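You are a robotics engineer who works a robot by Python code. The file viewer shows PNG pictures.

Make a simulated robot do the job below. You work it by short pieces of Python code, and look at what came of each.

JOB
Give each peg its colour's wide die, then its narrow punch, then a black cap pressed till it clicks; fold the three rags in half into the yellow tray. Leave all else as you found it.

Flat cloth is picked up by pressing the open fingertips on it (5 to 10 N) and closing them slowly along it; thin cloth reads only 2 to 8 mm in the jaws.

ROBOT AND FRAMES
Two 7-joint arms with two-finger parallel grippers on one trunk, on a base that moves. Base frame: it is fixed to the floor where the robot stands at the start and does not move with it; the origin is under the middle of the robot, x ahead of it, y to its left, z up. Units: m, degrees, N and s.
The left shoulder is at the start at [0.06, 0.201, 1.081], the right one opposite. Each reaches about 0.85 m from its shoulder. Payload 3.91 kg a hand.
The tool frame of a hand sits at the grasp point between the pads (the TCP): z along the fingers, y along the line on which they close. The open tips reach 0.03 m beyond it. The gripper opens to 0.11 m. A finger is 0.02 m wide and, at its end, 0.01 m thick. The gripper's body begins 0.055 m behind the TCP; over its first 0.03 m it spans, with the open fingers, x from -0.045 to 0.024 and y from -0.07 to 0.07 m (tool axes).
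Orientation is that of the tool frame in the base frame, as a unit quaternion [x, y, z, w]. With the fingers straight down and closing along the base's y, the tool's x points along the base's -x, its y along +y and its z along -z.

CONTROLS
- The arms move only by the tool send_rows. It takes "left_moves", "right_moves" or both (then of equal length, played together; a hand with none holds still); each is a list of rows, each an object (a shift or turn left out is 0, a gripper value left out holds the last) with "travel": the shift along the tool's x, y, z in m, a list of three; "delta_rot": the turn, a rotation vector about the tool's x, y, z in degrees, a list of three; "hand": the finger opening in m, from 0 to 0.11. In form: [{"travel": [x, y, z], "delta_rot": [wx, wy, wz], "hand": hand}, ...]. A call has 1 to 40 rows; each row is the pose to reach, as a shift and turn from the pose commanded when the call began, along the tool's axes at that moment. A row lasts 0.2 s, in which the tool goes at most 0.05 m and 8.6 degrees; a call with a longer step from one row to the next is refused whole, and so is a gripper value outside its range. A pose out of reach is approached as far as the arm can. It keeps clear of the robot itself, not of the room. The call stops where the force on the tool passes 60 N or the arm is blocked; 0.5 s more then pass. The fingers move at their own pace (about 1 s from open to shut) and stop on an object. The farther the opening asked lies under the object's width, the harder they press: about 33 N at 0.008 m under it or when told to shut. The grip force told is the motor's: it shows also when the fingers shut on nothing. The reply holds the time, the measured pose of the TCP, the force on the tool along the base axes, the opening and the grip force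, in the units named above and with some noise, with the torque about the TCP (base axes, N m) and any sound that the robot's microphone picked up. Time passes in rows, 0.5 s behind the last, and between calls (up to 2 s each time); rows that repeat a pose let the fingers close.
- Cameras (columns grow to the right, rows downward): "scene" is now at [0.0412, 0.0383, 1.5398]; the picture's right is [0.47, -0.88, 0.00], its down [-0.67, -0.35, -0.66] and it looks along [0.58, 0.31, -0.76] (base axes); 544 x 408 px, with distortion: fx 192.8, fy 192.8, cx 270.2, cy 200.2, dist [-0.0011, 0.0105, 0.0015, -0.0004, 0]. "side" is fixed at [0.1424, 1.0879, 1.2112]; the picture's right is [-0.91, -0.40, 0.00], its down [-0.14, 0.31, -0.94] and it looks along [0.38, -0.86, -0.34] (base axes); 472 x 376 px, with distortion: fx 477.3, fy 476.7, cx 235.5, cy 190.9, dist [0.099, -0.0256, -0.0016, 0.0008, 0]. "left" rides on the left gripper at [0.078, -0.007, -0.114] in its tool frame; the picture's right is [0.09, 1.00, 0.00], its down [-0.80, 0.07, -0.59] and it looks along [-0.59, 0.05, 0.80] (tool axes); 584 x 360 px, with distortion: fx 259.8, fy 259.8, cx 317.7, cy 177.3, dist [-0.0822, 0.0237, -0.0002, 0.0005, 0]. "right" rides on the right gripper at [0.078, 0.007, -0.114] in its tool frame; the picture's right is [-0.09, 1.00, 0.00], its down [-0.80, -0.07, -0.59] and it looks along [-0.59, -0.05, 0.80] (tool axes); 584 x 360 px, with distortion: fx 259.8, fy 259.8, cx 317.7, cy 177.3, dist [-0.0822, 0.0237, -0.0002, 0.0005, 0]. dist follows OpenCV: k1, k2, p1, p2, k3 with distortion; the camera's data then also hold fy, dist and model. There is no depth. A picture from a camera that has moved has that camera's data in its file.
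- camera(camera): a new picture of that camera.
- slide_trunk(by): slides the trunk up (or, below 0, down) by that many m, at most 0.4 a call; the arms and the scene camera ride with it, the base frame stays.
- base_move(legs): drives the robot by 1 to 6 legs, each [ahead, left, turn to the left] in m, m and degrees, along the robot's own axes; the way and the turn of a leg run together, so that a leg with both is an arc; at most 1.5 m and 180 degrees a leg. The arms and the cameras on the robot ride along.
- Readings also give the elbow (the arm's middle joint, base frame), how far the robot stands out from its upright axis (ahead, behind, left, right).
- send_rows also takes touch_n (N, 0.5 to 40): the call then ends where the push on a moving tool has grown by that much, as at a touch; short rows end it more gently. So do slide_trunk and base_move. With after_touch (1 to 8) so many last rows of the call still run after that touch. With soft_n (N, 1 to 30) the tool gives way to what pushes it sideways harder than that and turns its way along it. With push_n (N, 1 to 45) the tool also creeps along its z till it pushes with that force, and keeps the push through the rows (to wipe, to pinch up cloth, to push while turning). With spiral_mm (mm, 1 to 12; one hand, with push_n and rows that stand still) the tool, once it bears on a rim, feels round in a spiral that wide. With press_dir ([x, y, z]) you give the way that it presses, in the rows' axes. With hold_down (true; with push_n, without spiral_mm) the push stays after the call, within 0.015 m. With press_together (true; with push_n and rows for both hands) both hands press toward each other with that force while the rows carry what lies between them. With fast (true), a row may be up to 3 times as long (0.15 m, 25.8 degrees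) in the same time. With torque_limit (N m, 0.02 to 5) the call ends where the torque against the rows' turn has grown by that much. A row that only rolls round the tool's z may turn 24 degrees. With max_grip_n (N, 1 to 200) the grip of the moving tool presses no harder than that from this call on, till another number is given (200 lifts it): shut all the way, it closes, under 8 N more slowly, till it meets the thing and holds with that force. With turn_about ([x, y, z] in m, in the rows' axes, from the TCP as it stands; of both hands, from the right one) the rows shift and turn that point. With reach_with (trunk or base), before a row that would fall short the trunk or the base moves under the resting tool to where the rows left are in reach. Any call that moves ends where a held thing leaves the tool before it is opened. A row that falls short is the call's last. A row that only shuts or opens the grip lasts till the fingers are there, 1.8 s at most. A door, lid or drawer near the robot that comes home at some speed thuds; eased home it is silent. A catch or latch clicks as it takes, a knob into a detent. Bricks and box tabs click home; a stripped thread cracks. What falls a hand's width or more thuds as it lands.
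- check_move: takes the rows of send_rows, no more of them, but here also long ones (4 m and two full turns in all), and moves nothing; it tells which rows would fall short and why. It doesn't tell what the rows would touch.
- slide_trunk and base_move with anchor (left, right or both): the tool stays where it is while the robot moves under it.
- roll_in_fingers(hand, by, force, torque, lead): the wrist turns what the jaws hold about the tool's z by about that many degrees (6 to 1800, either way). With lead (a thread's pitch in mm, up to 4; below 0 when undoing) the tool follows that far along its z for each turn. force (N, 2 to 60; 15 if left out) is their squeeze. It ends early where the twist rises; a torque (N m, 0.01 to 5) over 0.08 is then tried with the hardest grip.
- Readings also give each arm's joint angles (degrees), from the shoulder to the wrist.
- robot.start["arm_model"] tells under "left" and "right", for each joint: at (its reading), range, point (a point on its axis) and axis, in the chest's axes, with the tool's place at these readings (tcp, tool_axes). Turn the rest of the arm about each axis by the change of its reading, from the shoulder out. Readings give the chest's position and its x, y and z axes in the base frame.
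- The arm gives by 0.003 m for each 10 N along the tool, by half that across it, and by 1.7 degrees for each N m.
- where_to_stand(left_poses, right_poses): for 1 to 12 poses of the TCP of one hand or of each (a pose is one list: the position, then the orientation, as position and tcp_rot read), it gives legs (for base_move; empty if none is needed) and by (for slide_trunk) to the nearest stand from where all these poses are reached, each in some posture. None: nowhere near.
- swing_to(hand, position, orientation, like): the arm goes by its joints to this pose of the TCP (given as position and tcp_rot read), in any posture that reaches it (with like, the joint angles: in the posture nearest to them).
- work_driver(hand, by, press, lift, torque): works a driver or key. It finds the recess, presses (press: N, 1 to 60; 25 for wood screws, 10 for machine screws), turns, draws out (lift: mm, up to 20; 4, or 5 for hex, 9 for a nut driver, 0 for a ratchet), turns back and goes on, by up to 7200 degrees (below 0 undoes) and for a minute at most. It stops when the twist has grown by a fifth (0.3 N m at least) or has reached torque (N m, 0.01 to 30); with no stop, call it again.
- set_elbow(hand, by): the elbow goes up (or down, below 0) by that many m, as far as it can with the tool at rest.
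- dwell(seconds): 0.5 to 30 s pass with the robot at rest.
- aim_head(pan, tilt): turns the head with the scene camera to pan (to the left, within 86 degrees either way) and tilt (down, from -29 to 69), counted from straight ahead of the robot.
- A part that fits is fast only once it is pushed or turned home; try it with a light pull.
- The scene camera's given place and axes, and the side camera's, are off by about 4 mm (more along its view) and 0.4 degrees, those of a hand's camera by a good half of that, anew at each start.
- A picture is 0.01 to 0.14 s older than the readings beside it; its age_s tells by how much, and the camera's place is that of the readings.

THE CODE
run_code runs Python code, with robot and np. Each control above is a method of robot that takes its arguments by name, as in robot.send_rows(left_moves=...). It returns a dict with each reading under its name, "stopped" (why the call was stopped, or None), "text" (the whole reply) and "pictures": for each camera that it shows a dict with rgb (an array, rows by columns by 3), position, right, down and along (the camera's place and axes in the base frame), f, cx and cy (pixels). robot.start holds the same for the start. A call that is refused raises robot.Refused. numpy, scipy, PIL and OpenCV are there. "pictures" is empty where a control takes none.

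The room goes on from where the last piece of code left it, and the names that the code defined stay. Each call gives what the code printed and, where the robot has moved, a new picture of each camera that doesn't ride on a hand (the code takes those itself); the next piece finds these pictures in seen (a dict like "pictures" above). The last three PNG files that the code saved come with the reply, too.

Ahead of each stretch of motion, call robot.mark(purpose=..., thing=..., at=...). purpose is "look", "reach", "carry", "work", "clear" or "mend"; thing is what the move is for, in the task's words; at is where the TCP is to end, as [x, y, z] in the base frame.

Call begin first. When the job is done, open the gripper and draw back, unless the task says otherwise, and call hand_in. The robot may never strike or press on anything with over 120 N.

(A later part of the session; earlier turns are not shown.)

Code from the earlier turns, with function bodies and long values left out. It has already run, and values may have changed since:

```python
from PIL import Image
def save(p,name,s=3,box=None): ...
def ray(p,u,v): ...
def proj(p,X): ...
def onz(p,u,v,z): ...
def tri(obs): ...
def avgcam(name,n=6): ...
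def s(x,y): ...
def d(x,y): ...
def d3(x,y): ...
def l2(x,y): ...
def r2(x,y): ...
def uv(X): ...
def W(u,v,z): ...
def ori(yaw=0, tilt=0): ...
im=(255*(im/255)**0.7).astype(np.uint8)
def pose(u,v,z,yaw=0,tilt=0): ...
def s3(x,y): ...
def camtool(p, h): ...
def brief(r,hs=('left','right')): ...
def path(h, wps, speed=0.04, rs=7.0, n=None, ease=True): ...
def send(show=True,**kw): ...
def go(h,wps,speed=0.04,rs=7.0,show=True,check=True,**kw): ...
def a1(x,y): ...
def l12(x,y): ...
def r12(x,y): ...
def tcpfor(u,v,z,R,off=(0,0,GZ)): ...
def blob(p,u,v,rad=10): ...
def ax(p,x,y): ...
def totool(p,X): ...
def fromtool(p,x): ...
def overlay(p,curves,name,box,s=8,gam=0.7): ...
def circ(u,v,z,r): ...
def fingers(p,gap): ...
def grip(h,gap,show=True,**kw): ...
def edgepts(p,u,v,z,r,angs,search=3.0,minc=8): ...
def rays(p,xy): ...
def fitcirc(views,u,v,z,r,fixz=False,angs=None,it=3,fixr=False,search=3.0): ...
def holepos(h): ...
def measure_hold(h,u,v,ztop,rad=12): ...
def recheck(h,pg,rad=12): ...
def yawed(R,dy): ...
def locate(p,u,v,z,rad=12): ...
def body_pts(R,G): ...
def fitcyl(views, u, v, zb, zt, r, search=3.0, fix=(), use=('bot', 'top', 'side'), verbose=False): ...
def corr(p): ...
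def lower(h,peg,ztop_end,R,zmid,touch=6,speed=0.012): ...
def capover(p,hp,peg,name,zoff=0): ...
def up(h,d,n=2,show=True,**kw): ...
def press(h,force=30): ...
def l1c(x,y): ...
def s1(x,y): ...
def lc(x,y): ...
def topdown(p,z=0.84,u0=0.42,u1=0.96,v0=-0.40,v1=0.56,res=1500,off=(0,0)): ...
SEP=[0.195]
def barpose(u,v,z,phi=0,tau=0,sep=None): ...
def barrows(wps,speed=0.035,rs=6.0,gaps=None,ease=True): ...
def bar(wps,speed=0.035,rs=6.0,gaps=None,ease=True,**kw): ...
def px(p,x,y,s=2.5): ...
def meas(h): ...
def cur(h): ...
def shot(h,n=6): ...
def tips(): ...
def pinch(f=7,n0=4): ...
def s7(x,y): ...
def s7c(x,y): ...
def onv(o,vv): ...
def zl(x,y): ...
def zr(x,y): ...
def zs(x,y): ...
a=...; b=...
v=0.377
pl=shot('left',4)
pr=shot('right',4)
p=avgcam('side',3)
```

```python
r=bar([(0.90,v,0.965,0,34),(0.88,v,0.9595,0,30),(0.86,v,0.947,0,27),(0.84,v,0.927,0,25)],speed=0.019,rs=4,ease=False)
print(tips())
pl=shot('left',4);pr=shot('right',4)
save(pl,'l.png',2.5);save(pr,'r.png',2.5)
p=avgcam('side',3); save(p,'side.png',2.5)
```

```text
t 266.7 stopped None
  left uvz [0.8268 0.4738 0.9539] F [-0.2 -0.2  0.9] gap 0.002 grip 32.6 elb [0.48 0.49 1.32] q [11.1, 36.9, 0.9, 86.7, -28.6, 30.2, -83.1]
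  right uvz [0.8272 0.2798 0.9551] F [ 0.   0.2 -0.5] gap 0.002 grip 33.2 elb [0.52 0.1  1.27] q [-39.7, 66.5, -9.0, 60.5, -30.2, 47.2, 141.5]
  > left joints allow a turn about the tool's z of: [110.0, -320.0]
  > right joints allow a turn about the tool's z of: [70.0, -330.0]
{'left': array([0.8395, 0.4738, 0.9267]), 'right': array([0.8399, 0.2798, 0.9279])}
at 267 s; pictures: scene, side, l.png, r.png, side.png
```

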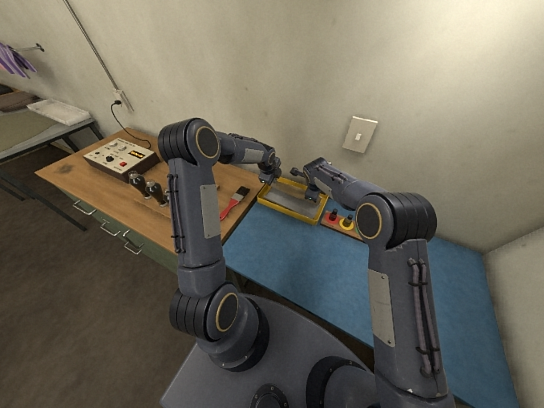

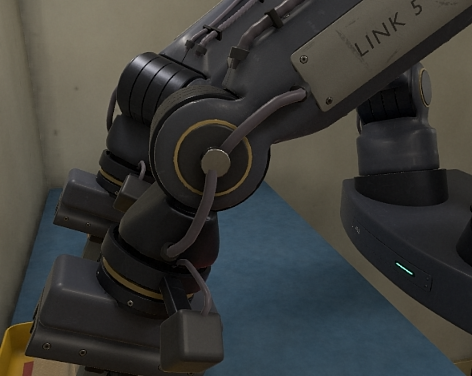

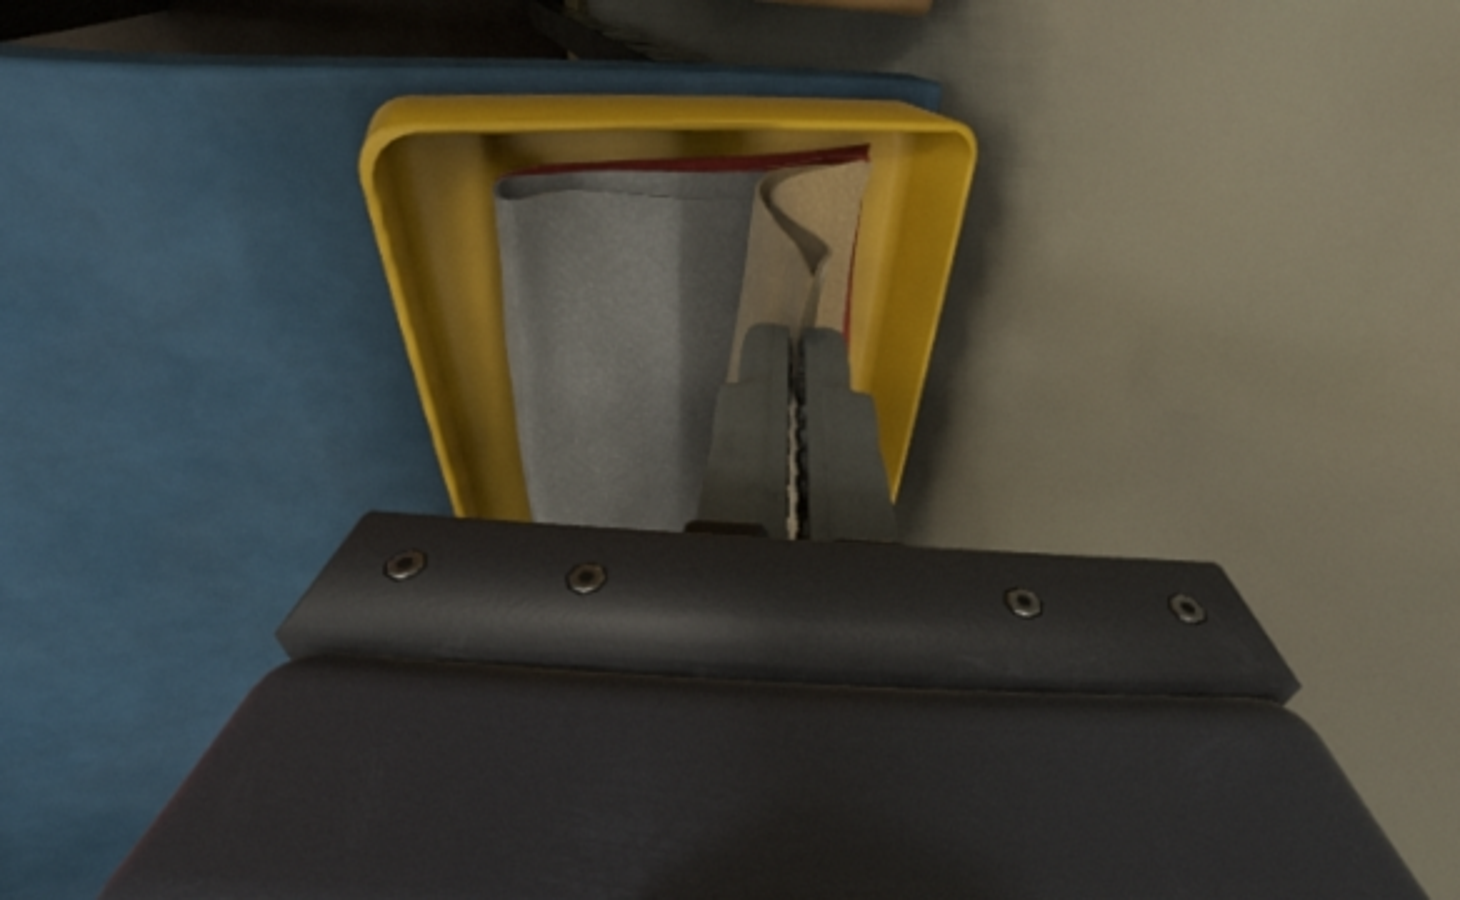

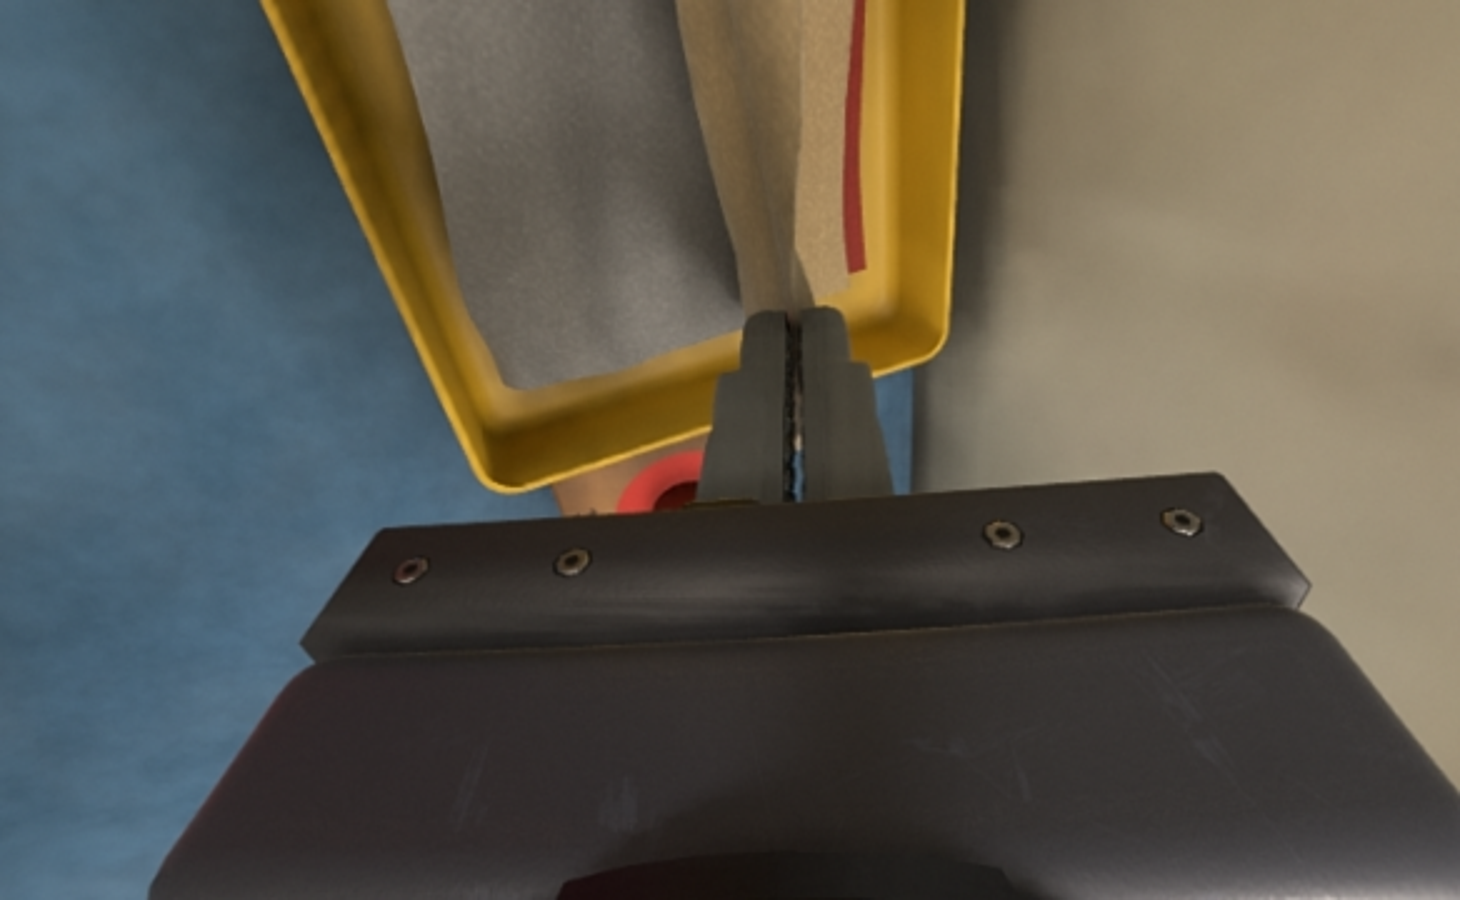

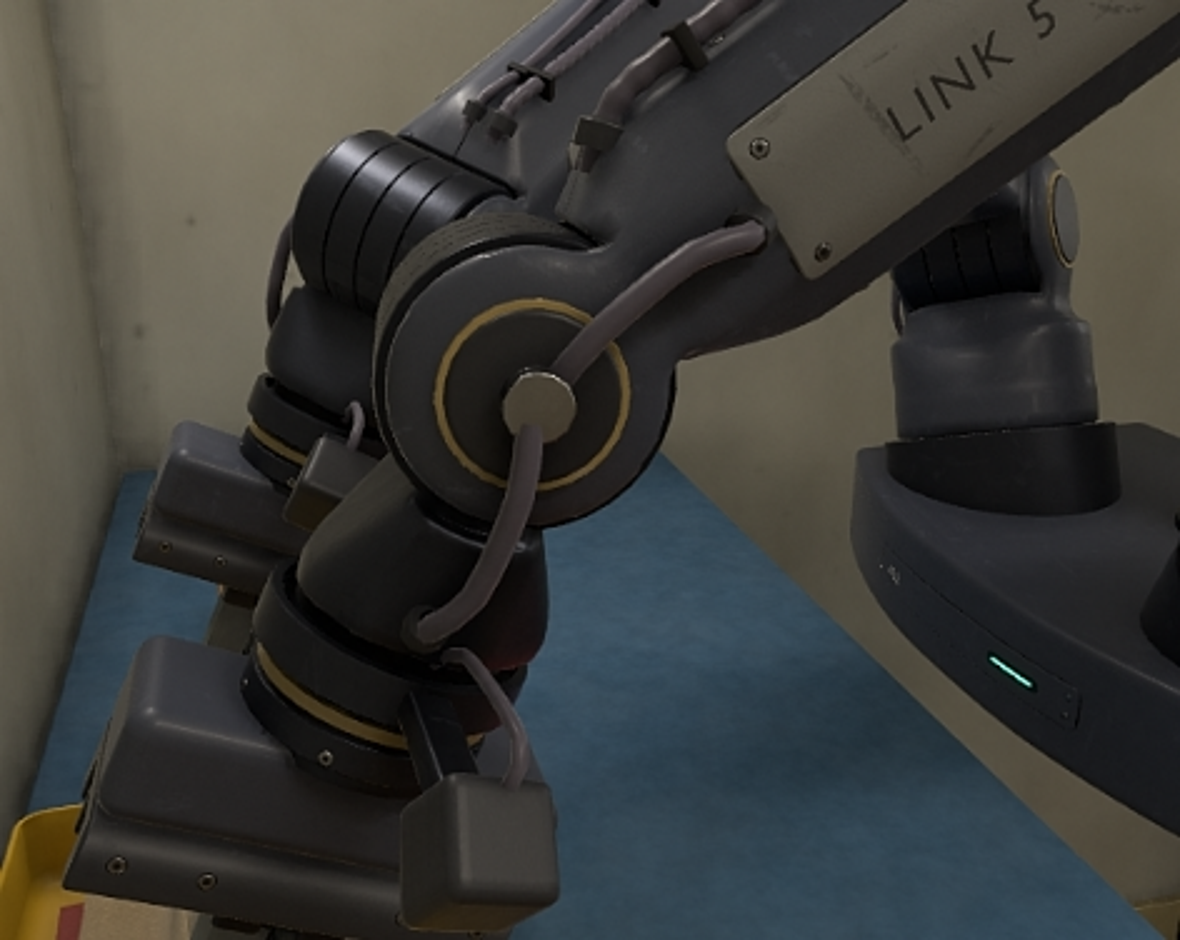

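```python
overlay(pl,[],'l.png',(260,40,380,140),10,0.7)
overlay(pr,[],'r.png',(260,40,380,140),10,0.7)
print(uv(onz(*px(pl,868,160),0.853)),uv(onz(*px(pr,848,290),0.853)))
```

```text
[0.8991815  0.50423207 0.853     ] [0.89471369 0.25612795 0.853     ]
at 267 s; pictures: l.png, r.png
```

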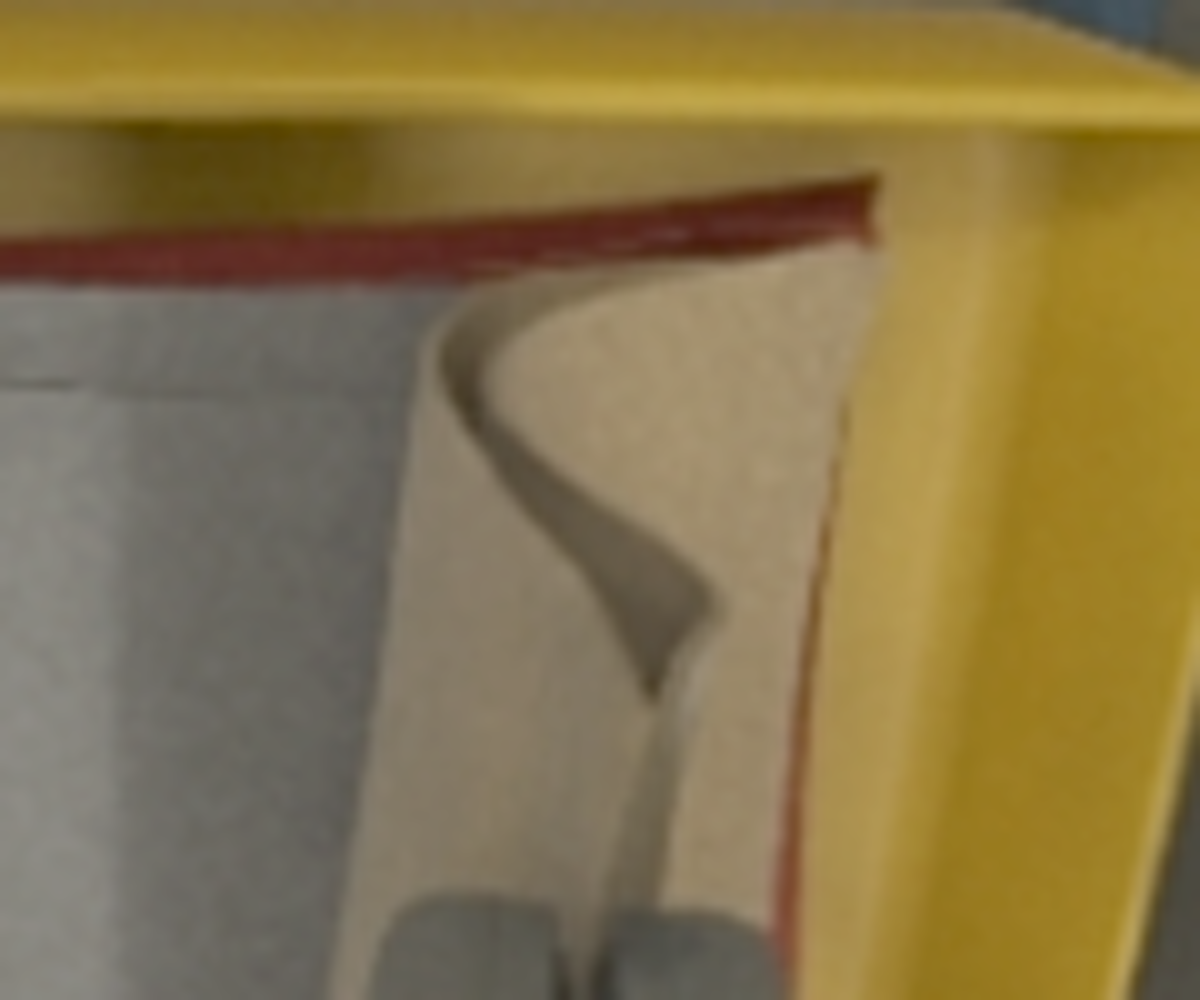

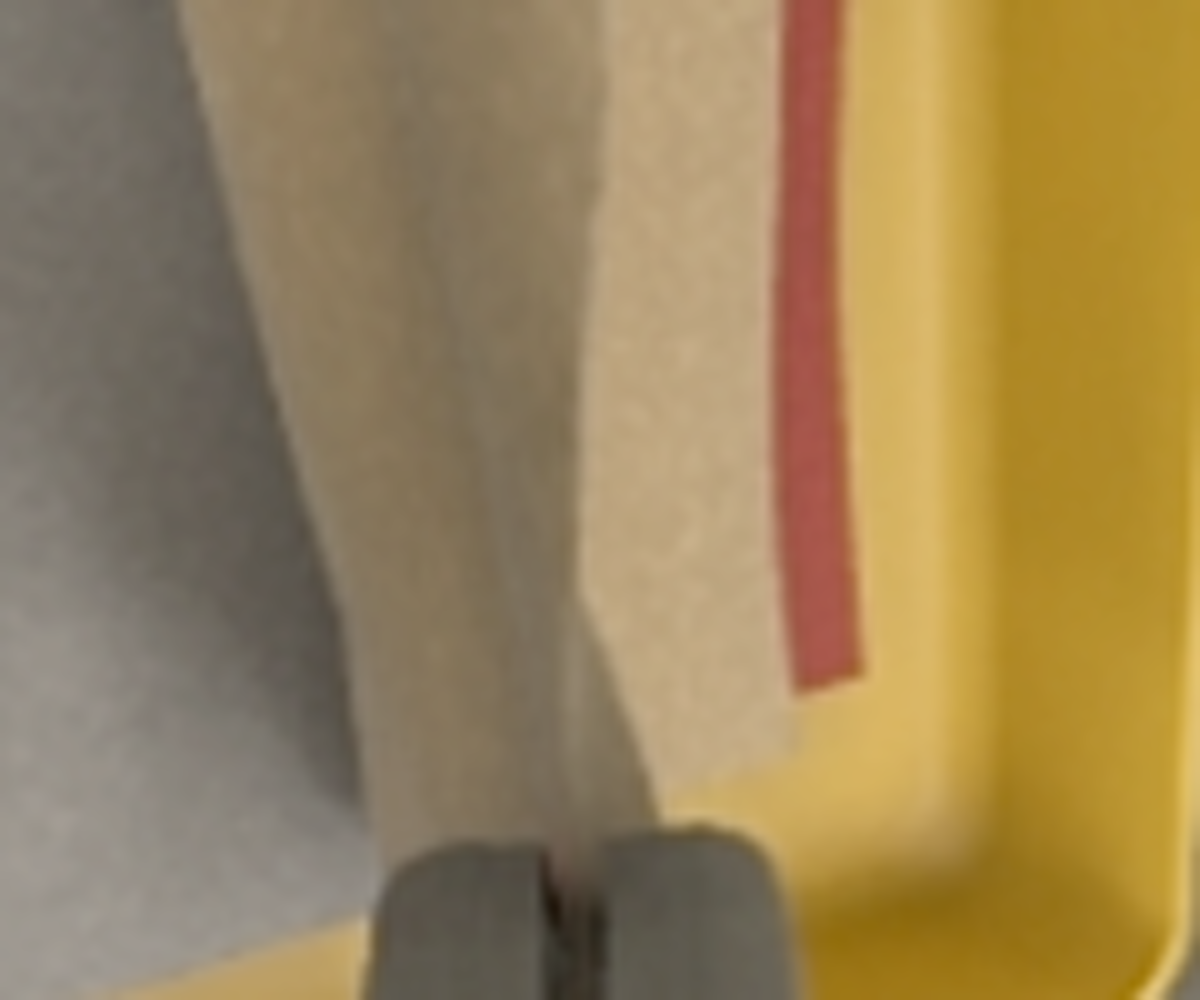

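```python
r=bar([(0.813,v,0.897,0,24),(0.790,v,0.866,0,22)],speed=0.012,rs=4)
print(tips())
pl=shot('left',4);pr=shot('right',4)
save(pl,'l.png',2.5);save(pr,'r.png',2.5)
```

```text
t 268.8 stopped None
  left uvz [0.7791 0.4737 0.8942] F [-0.1  0.1  0.7] gap 0.002 grip 33.1 elb [0.49 0.49 1.31] q [12.2, 38.2, -2.6, 96.6, -31.4, 21.1, -80.9]
  right uvz [0.7788 0.2802 0.8934] F [0.1 0.1 0. ] gap 0.002 grip 33.5 elb [0.51 0.11 1.27] q [-41.9, 67.9, -10.2, 71.4, -31.9, 39.3, 149.1]
  > left joints allow a turn about the tool's z of: [120.0, -330.0]
  > right joints allow a turn about the tool's z of: [70.0, -340.0]
{'left': array([0.7904, 0.4735, 0.8664]), 'right': array([0.7901, 0.2801, 0.8656])}
at 269 s; pictures: scene, side, l.png, r.png
```

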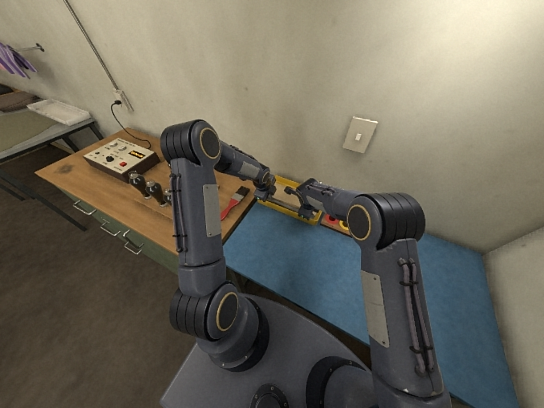

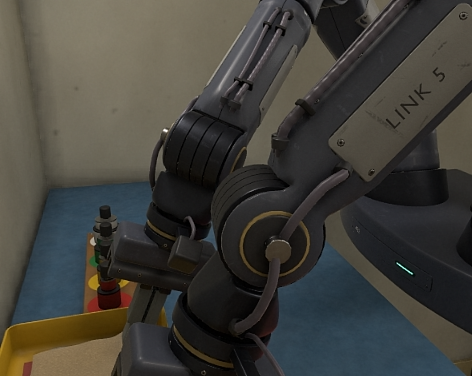

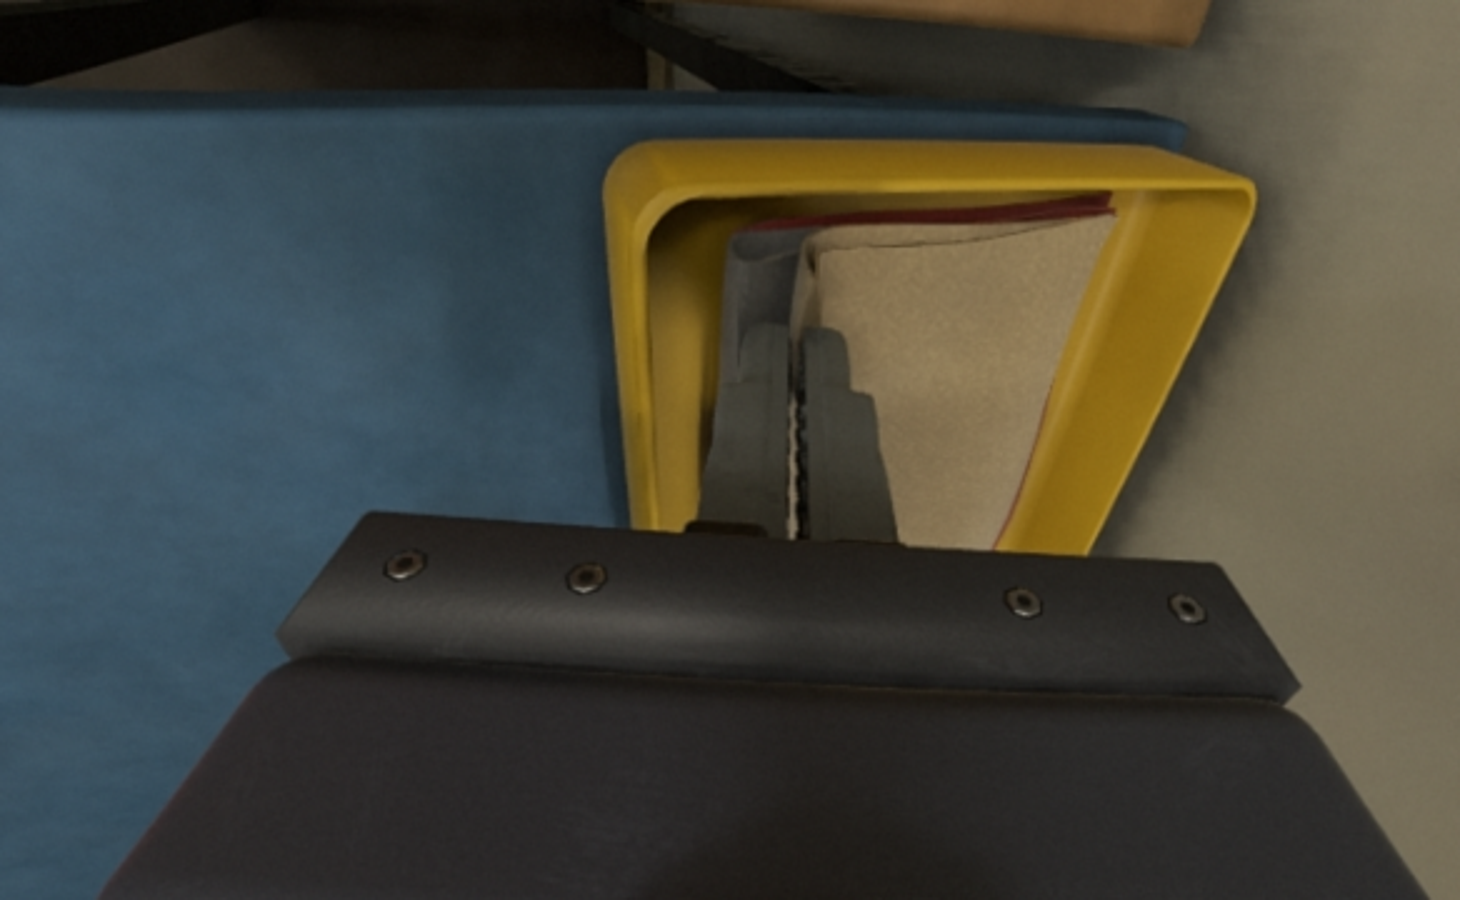

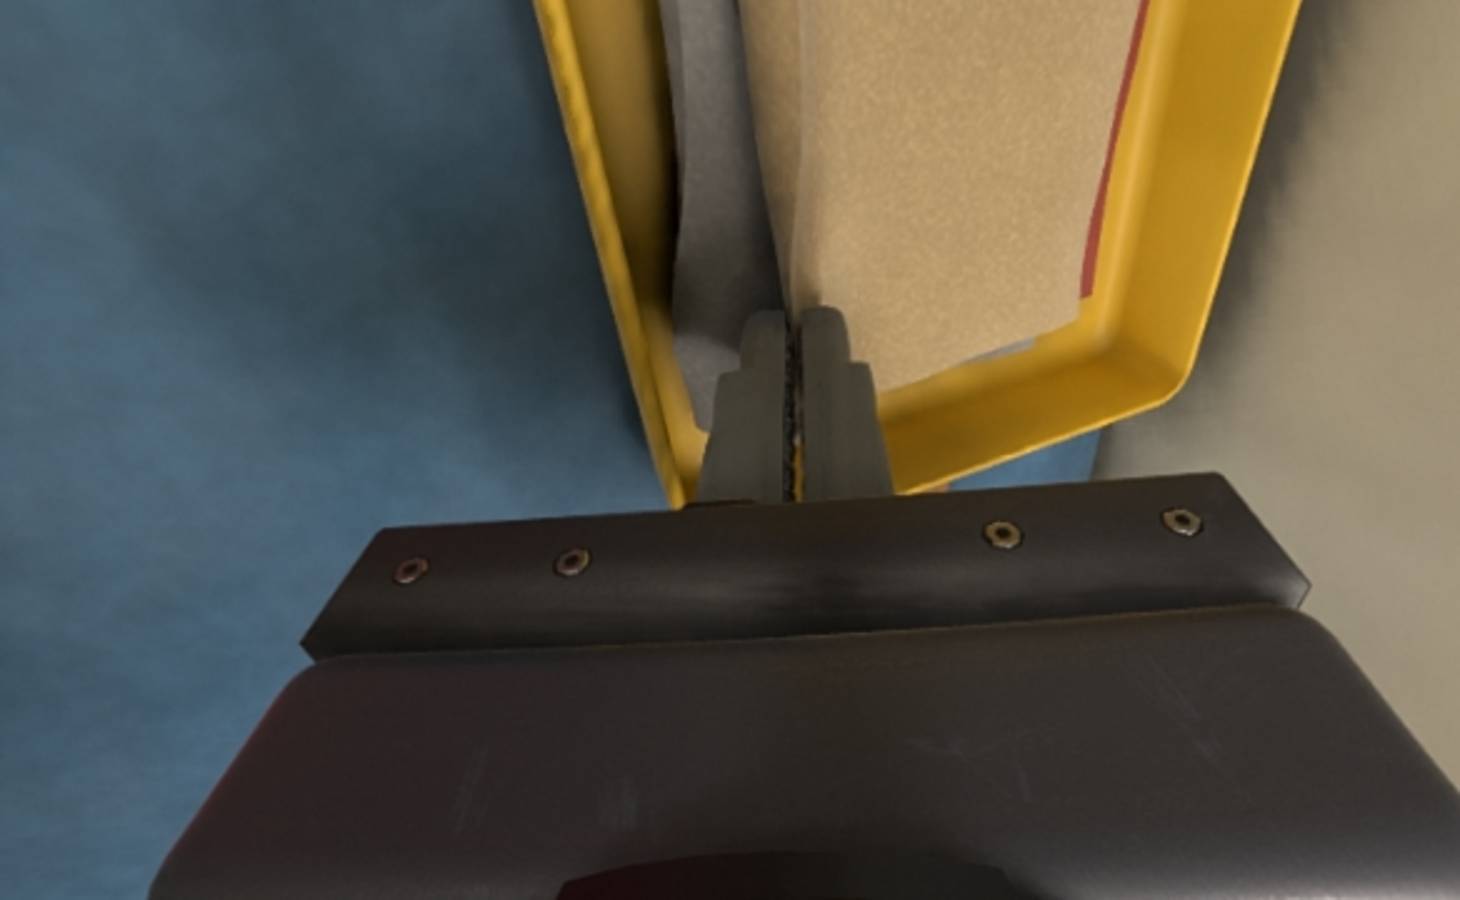

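```python
robot.mark(purpose='clear',thing='tan rag',at=[float(x) for x in barpose(0.66,0.365,1.02,0,14)['right'][0]])
r=send(left_moves=[{'hand':0.016}],right_moves=[{'hand':0.016}])
r=bar([(0.783,v,0.895,0,21),(0.755,0.372,0.945,0,18),(0.66,0.365,1.02,0,14)],speed=0.03,rs=5,gaps=[None,None,0.07])
print(tips())
pl=shot('left',6);pr=shot('right',6)
save(pl,'l.png',2.5);save(pr,'r.png',2.5)
ps=avgcam('side',6); save(ps,'side.png',2.5)
```

```text
t 269.6 stopped None
  left uvz [0.7791 0.4741 0.8938] F [-0.2  0.   0.5] gap 0.0162 grip 0.1 elb [0.49 0.49 1.31] q [12.0, 38.3, -2.9, 96.6, -31.3, 21.1, -80.4]
  right uvz [0.7789 0.2805 0.8934] F [ 0.  -0.1 -0.2] gap 0.0162 grip 0.0 elb [0.51 0.11 1.27] q [-41.9, 68.0, -10.2, 71.2, -31.9, 39.5, 149.0]
  > left joints allow a turn about the tool's z of: [120.0, -330.0]
  > right joints allow a turn about the tool's z of: [70.0, -340.0]
t 271.7 stopped None
  left uvz [0.6526 0.4608 1.0493] F [0.  0.2 0.6] gap 0.0703 grip 0.1 elb [0.32 0.48 1.39] q [8.7, 7.4, 2.8, 109.7, -24.9, 48.8, -84.1]
  right uvz [0.6527 0.2667 1.0499] F [ 0.   0.  -0.3] gap 0.07 grip 0.0 elb [0.43 0.04 1.37] q [-49.9, 42.5, -3.8, 86.2, -25.3, 58.3, 148.9]
  > left joints allow a turn about the tool's z of: [90.0, -260.0]
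  > right joints allow a turn about the tool's z of: [80.0, -340.0]
{'left': array([0.6599, 0.461 , 1.0202]), 'right': array([0.6602, 0.2667, 1.0208])}
at 272 s; pictures: scene, side, l.png, r.png, side.png
```

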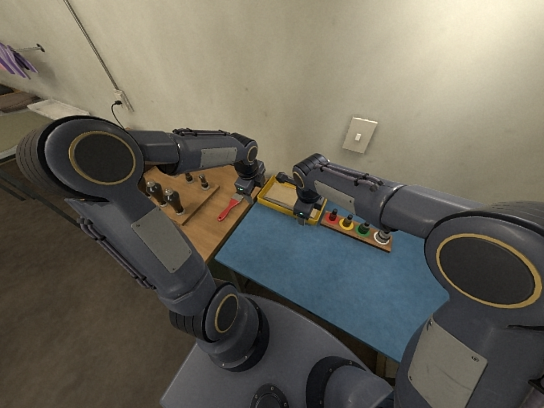

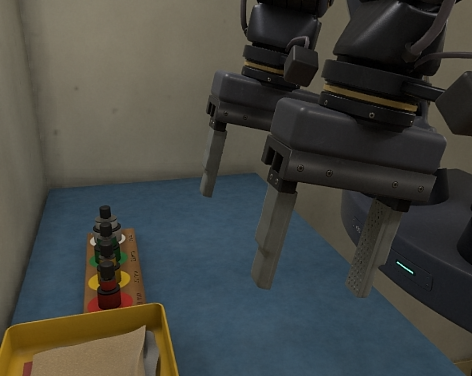

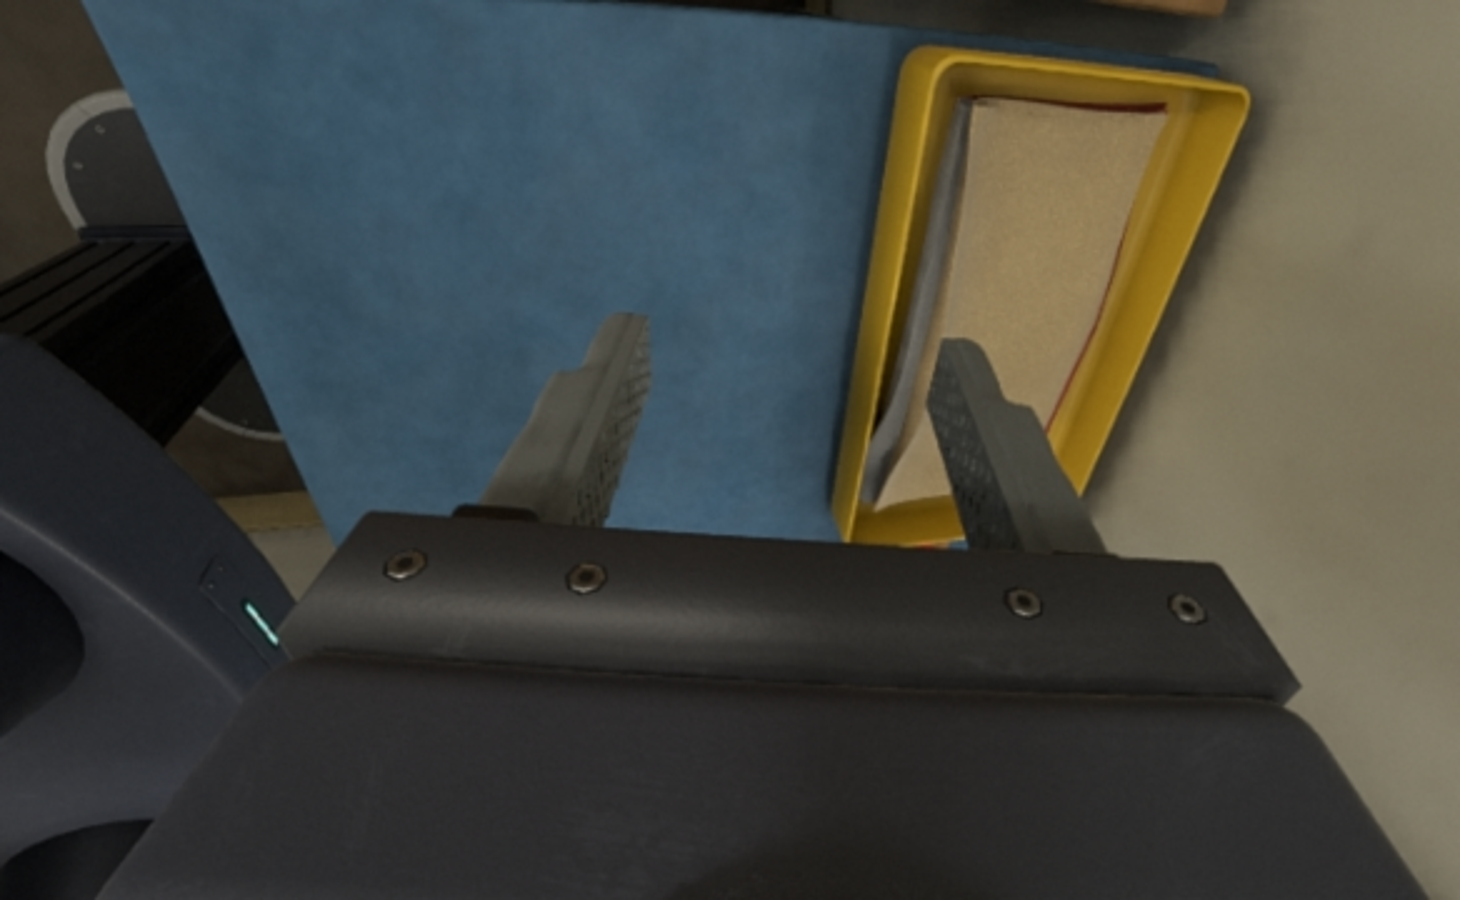

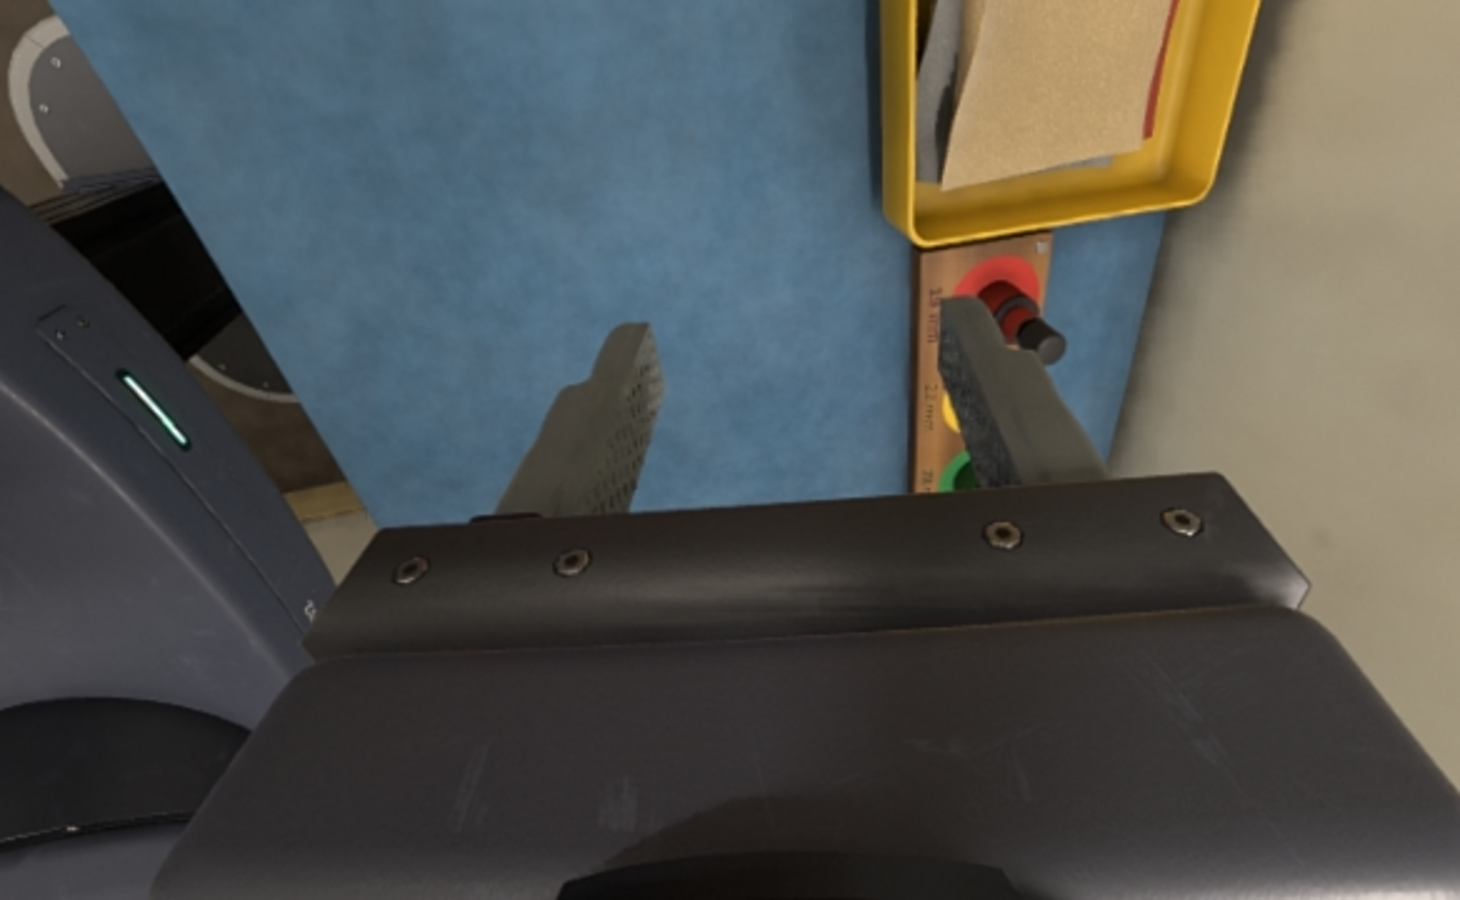

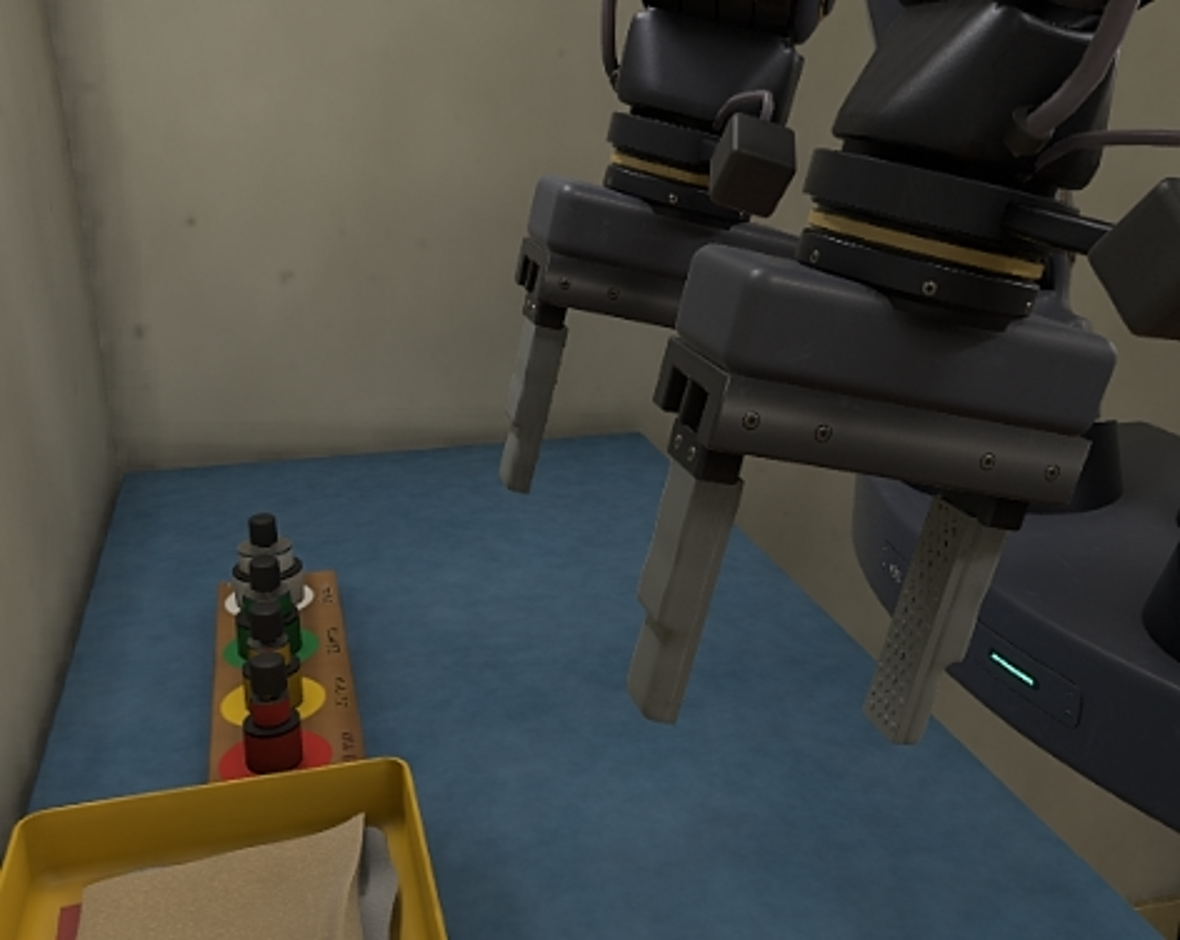

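```python
pc=avgcam('scene',10)
overlay(pc,[],'scene_zoom.png',(230,150,410,270),8,0.8)
for nm,p_,pts in (('left',pl,[(972,100),(1163,112),(877,508)]),('right',pr,[(943,190),(1140,150)])):
    print(nm,[uv(onz(*px(p_,x,y),0.857)).round(3) for x,y in pts])
print('fold corner',tri(px(pr,943,190),px(ps,364,813)), )
s0=robot.start['pictures']
a=Image.fromarray(s0['scene']['rgb']).resize((1088,816),Image.BICUBIC); b=Image.fromarray(pc['rgb']).resize((1088,816),Image.BICUBIC)
im=Image.new('RGB',(1088,1632)); im.paste(a,(0,0)); im.paste(b,(0,816)); im.save('cmp.png')
a=Image.fromarray(s0['side']['rgb']).resize((944,752),Image.BICUBIC); b=Image.fromarray(ps['rgb']).resize((944,752),Image.BICUBIC)
im=Image.new('RGB',(1888,752)); im.paste(a,(0,0)); im.paste(b,(944,0)); im.save('cmp2.png')
```

```text
left [array([0.782, 0.503, 0.857]), array([0.892, 0.505, 0.857]), array([0.777, 0.251, 0.857])]
right [array([0.776, 0.251, 0.857]), array([0.889, 0.257, 0.857])]
Traceback (most recent call last):
  File "code97", line 5, in <module>
    print('fold corner',tri(px(pr,943,190),px(ps,364,813)), )
                        ~~~^^^^^^^^^^^^^^^^^^^^^^^^^^^^^^^
TypeError: tri() takes 1 positional argument but 2 were given
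at 272 s; pictures: scene_zoom.png
```

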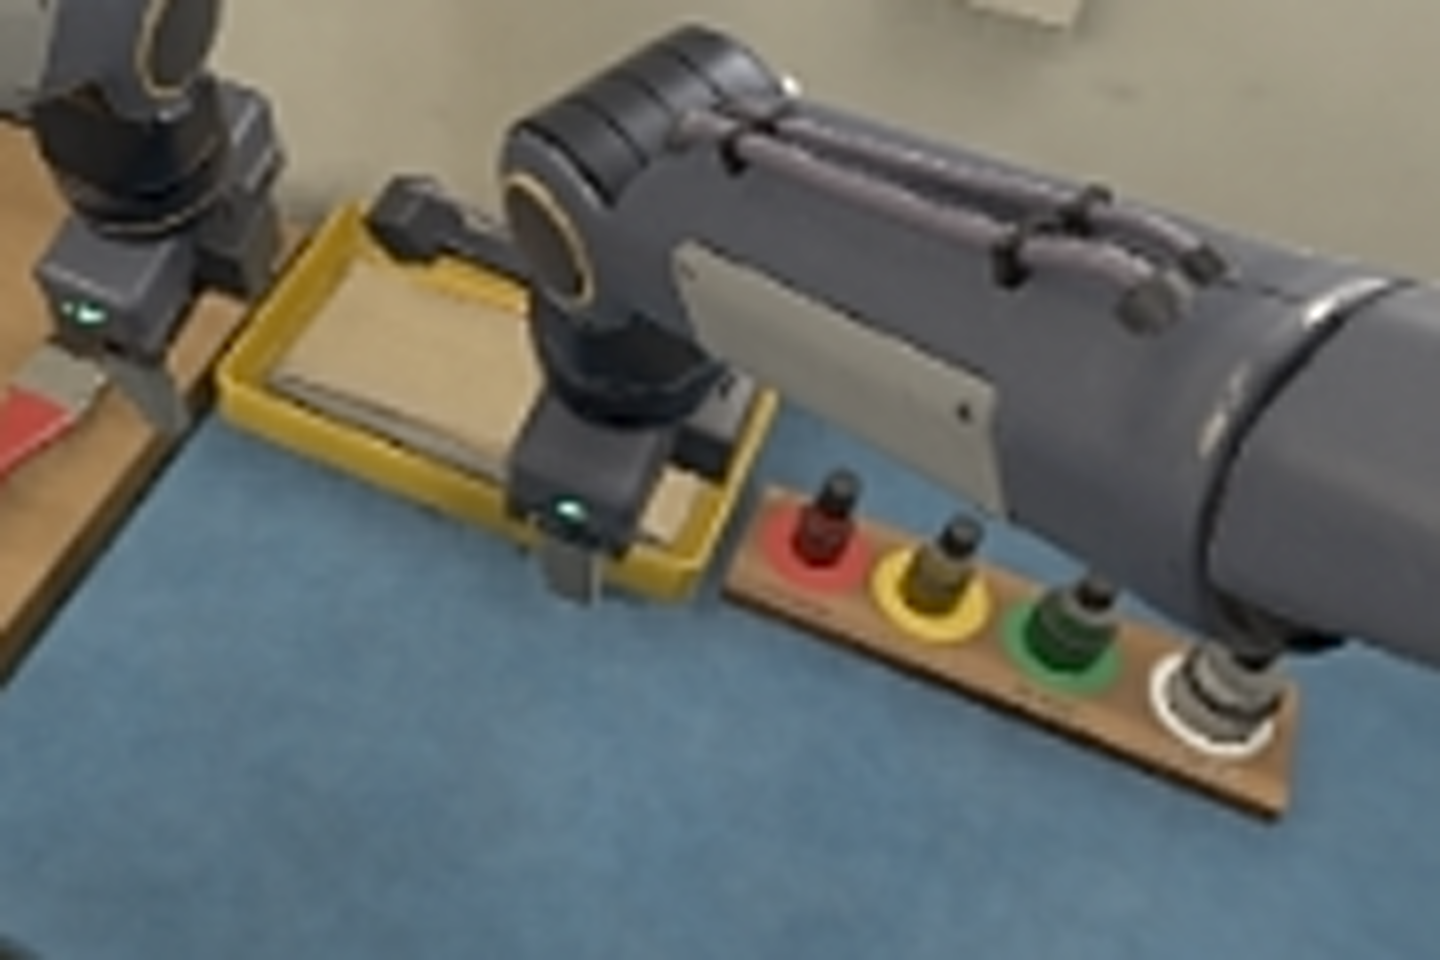

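```python
try: print('fold corner',tri([px(pr,943,190),px(ps,364,813)]))
except Exception as e: print(e)
s0=robot.start['pictures']
a=Image.fromarray(s0['scene']['rgb']).resize((1088,816),Image.BICUBIC); b=Image.fromarray(pc['rgb']).resize((1088,816),Image.BICUBIC)
im=Image.new('RGB',(1088,1632)); im.paste(a,(0,0)); im.paste(b,(0,816)); im.save('cmp.png')
a=Image.fromarray(s0['side']['rgb']).resize((944,752),Image.BICUBIC); b=Image.fromarray(ps['rgb']).resize((944,752),Image.BICUBIC)
im=Image.new('RGB',(1888,752)); im.paste(a,(0,0)); im.paste(b,(944,0)); im.save('cmp2.png')
```

```text
fold corner (array([0.43949083, 0.68457273, 0.86309314]), [0.0001, 0.0001])
at 272 s; pictures: cmp.png, cmp2.png
```

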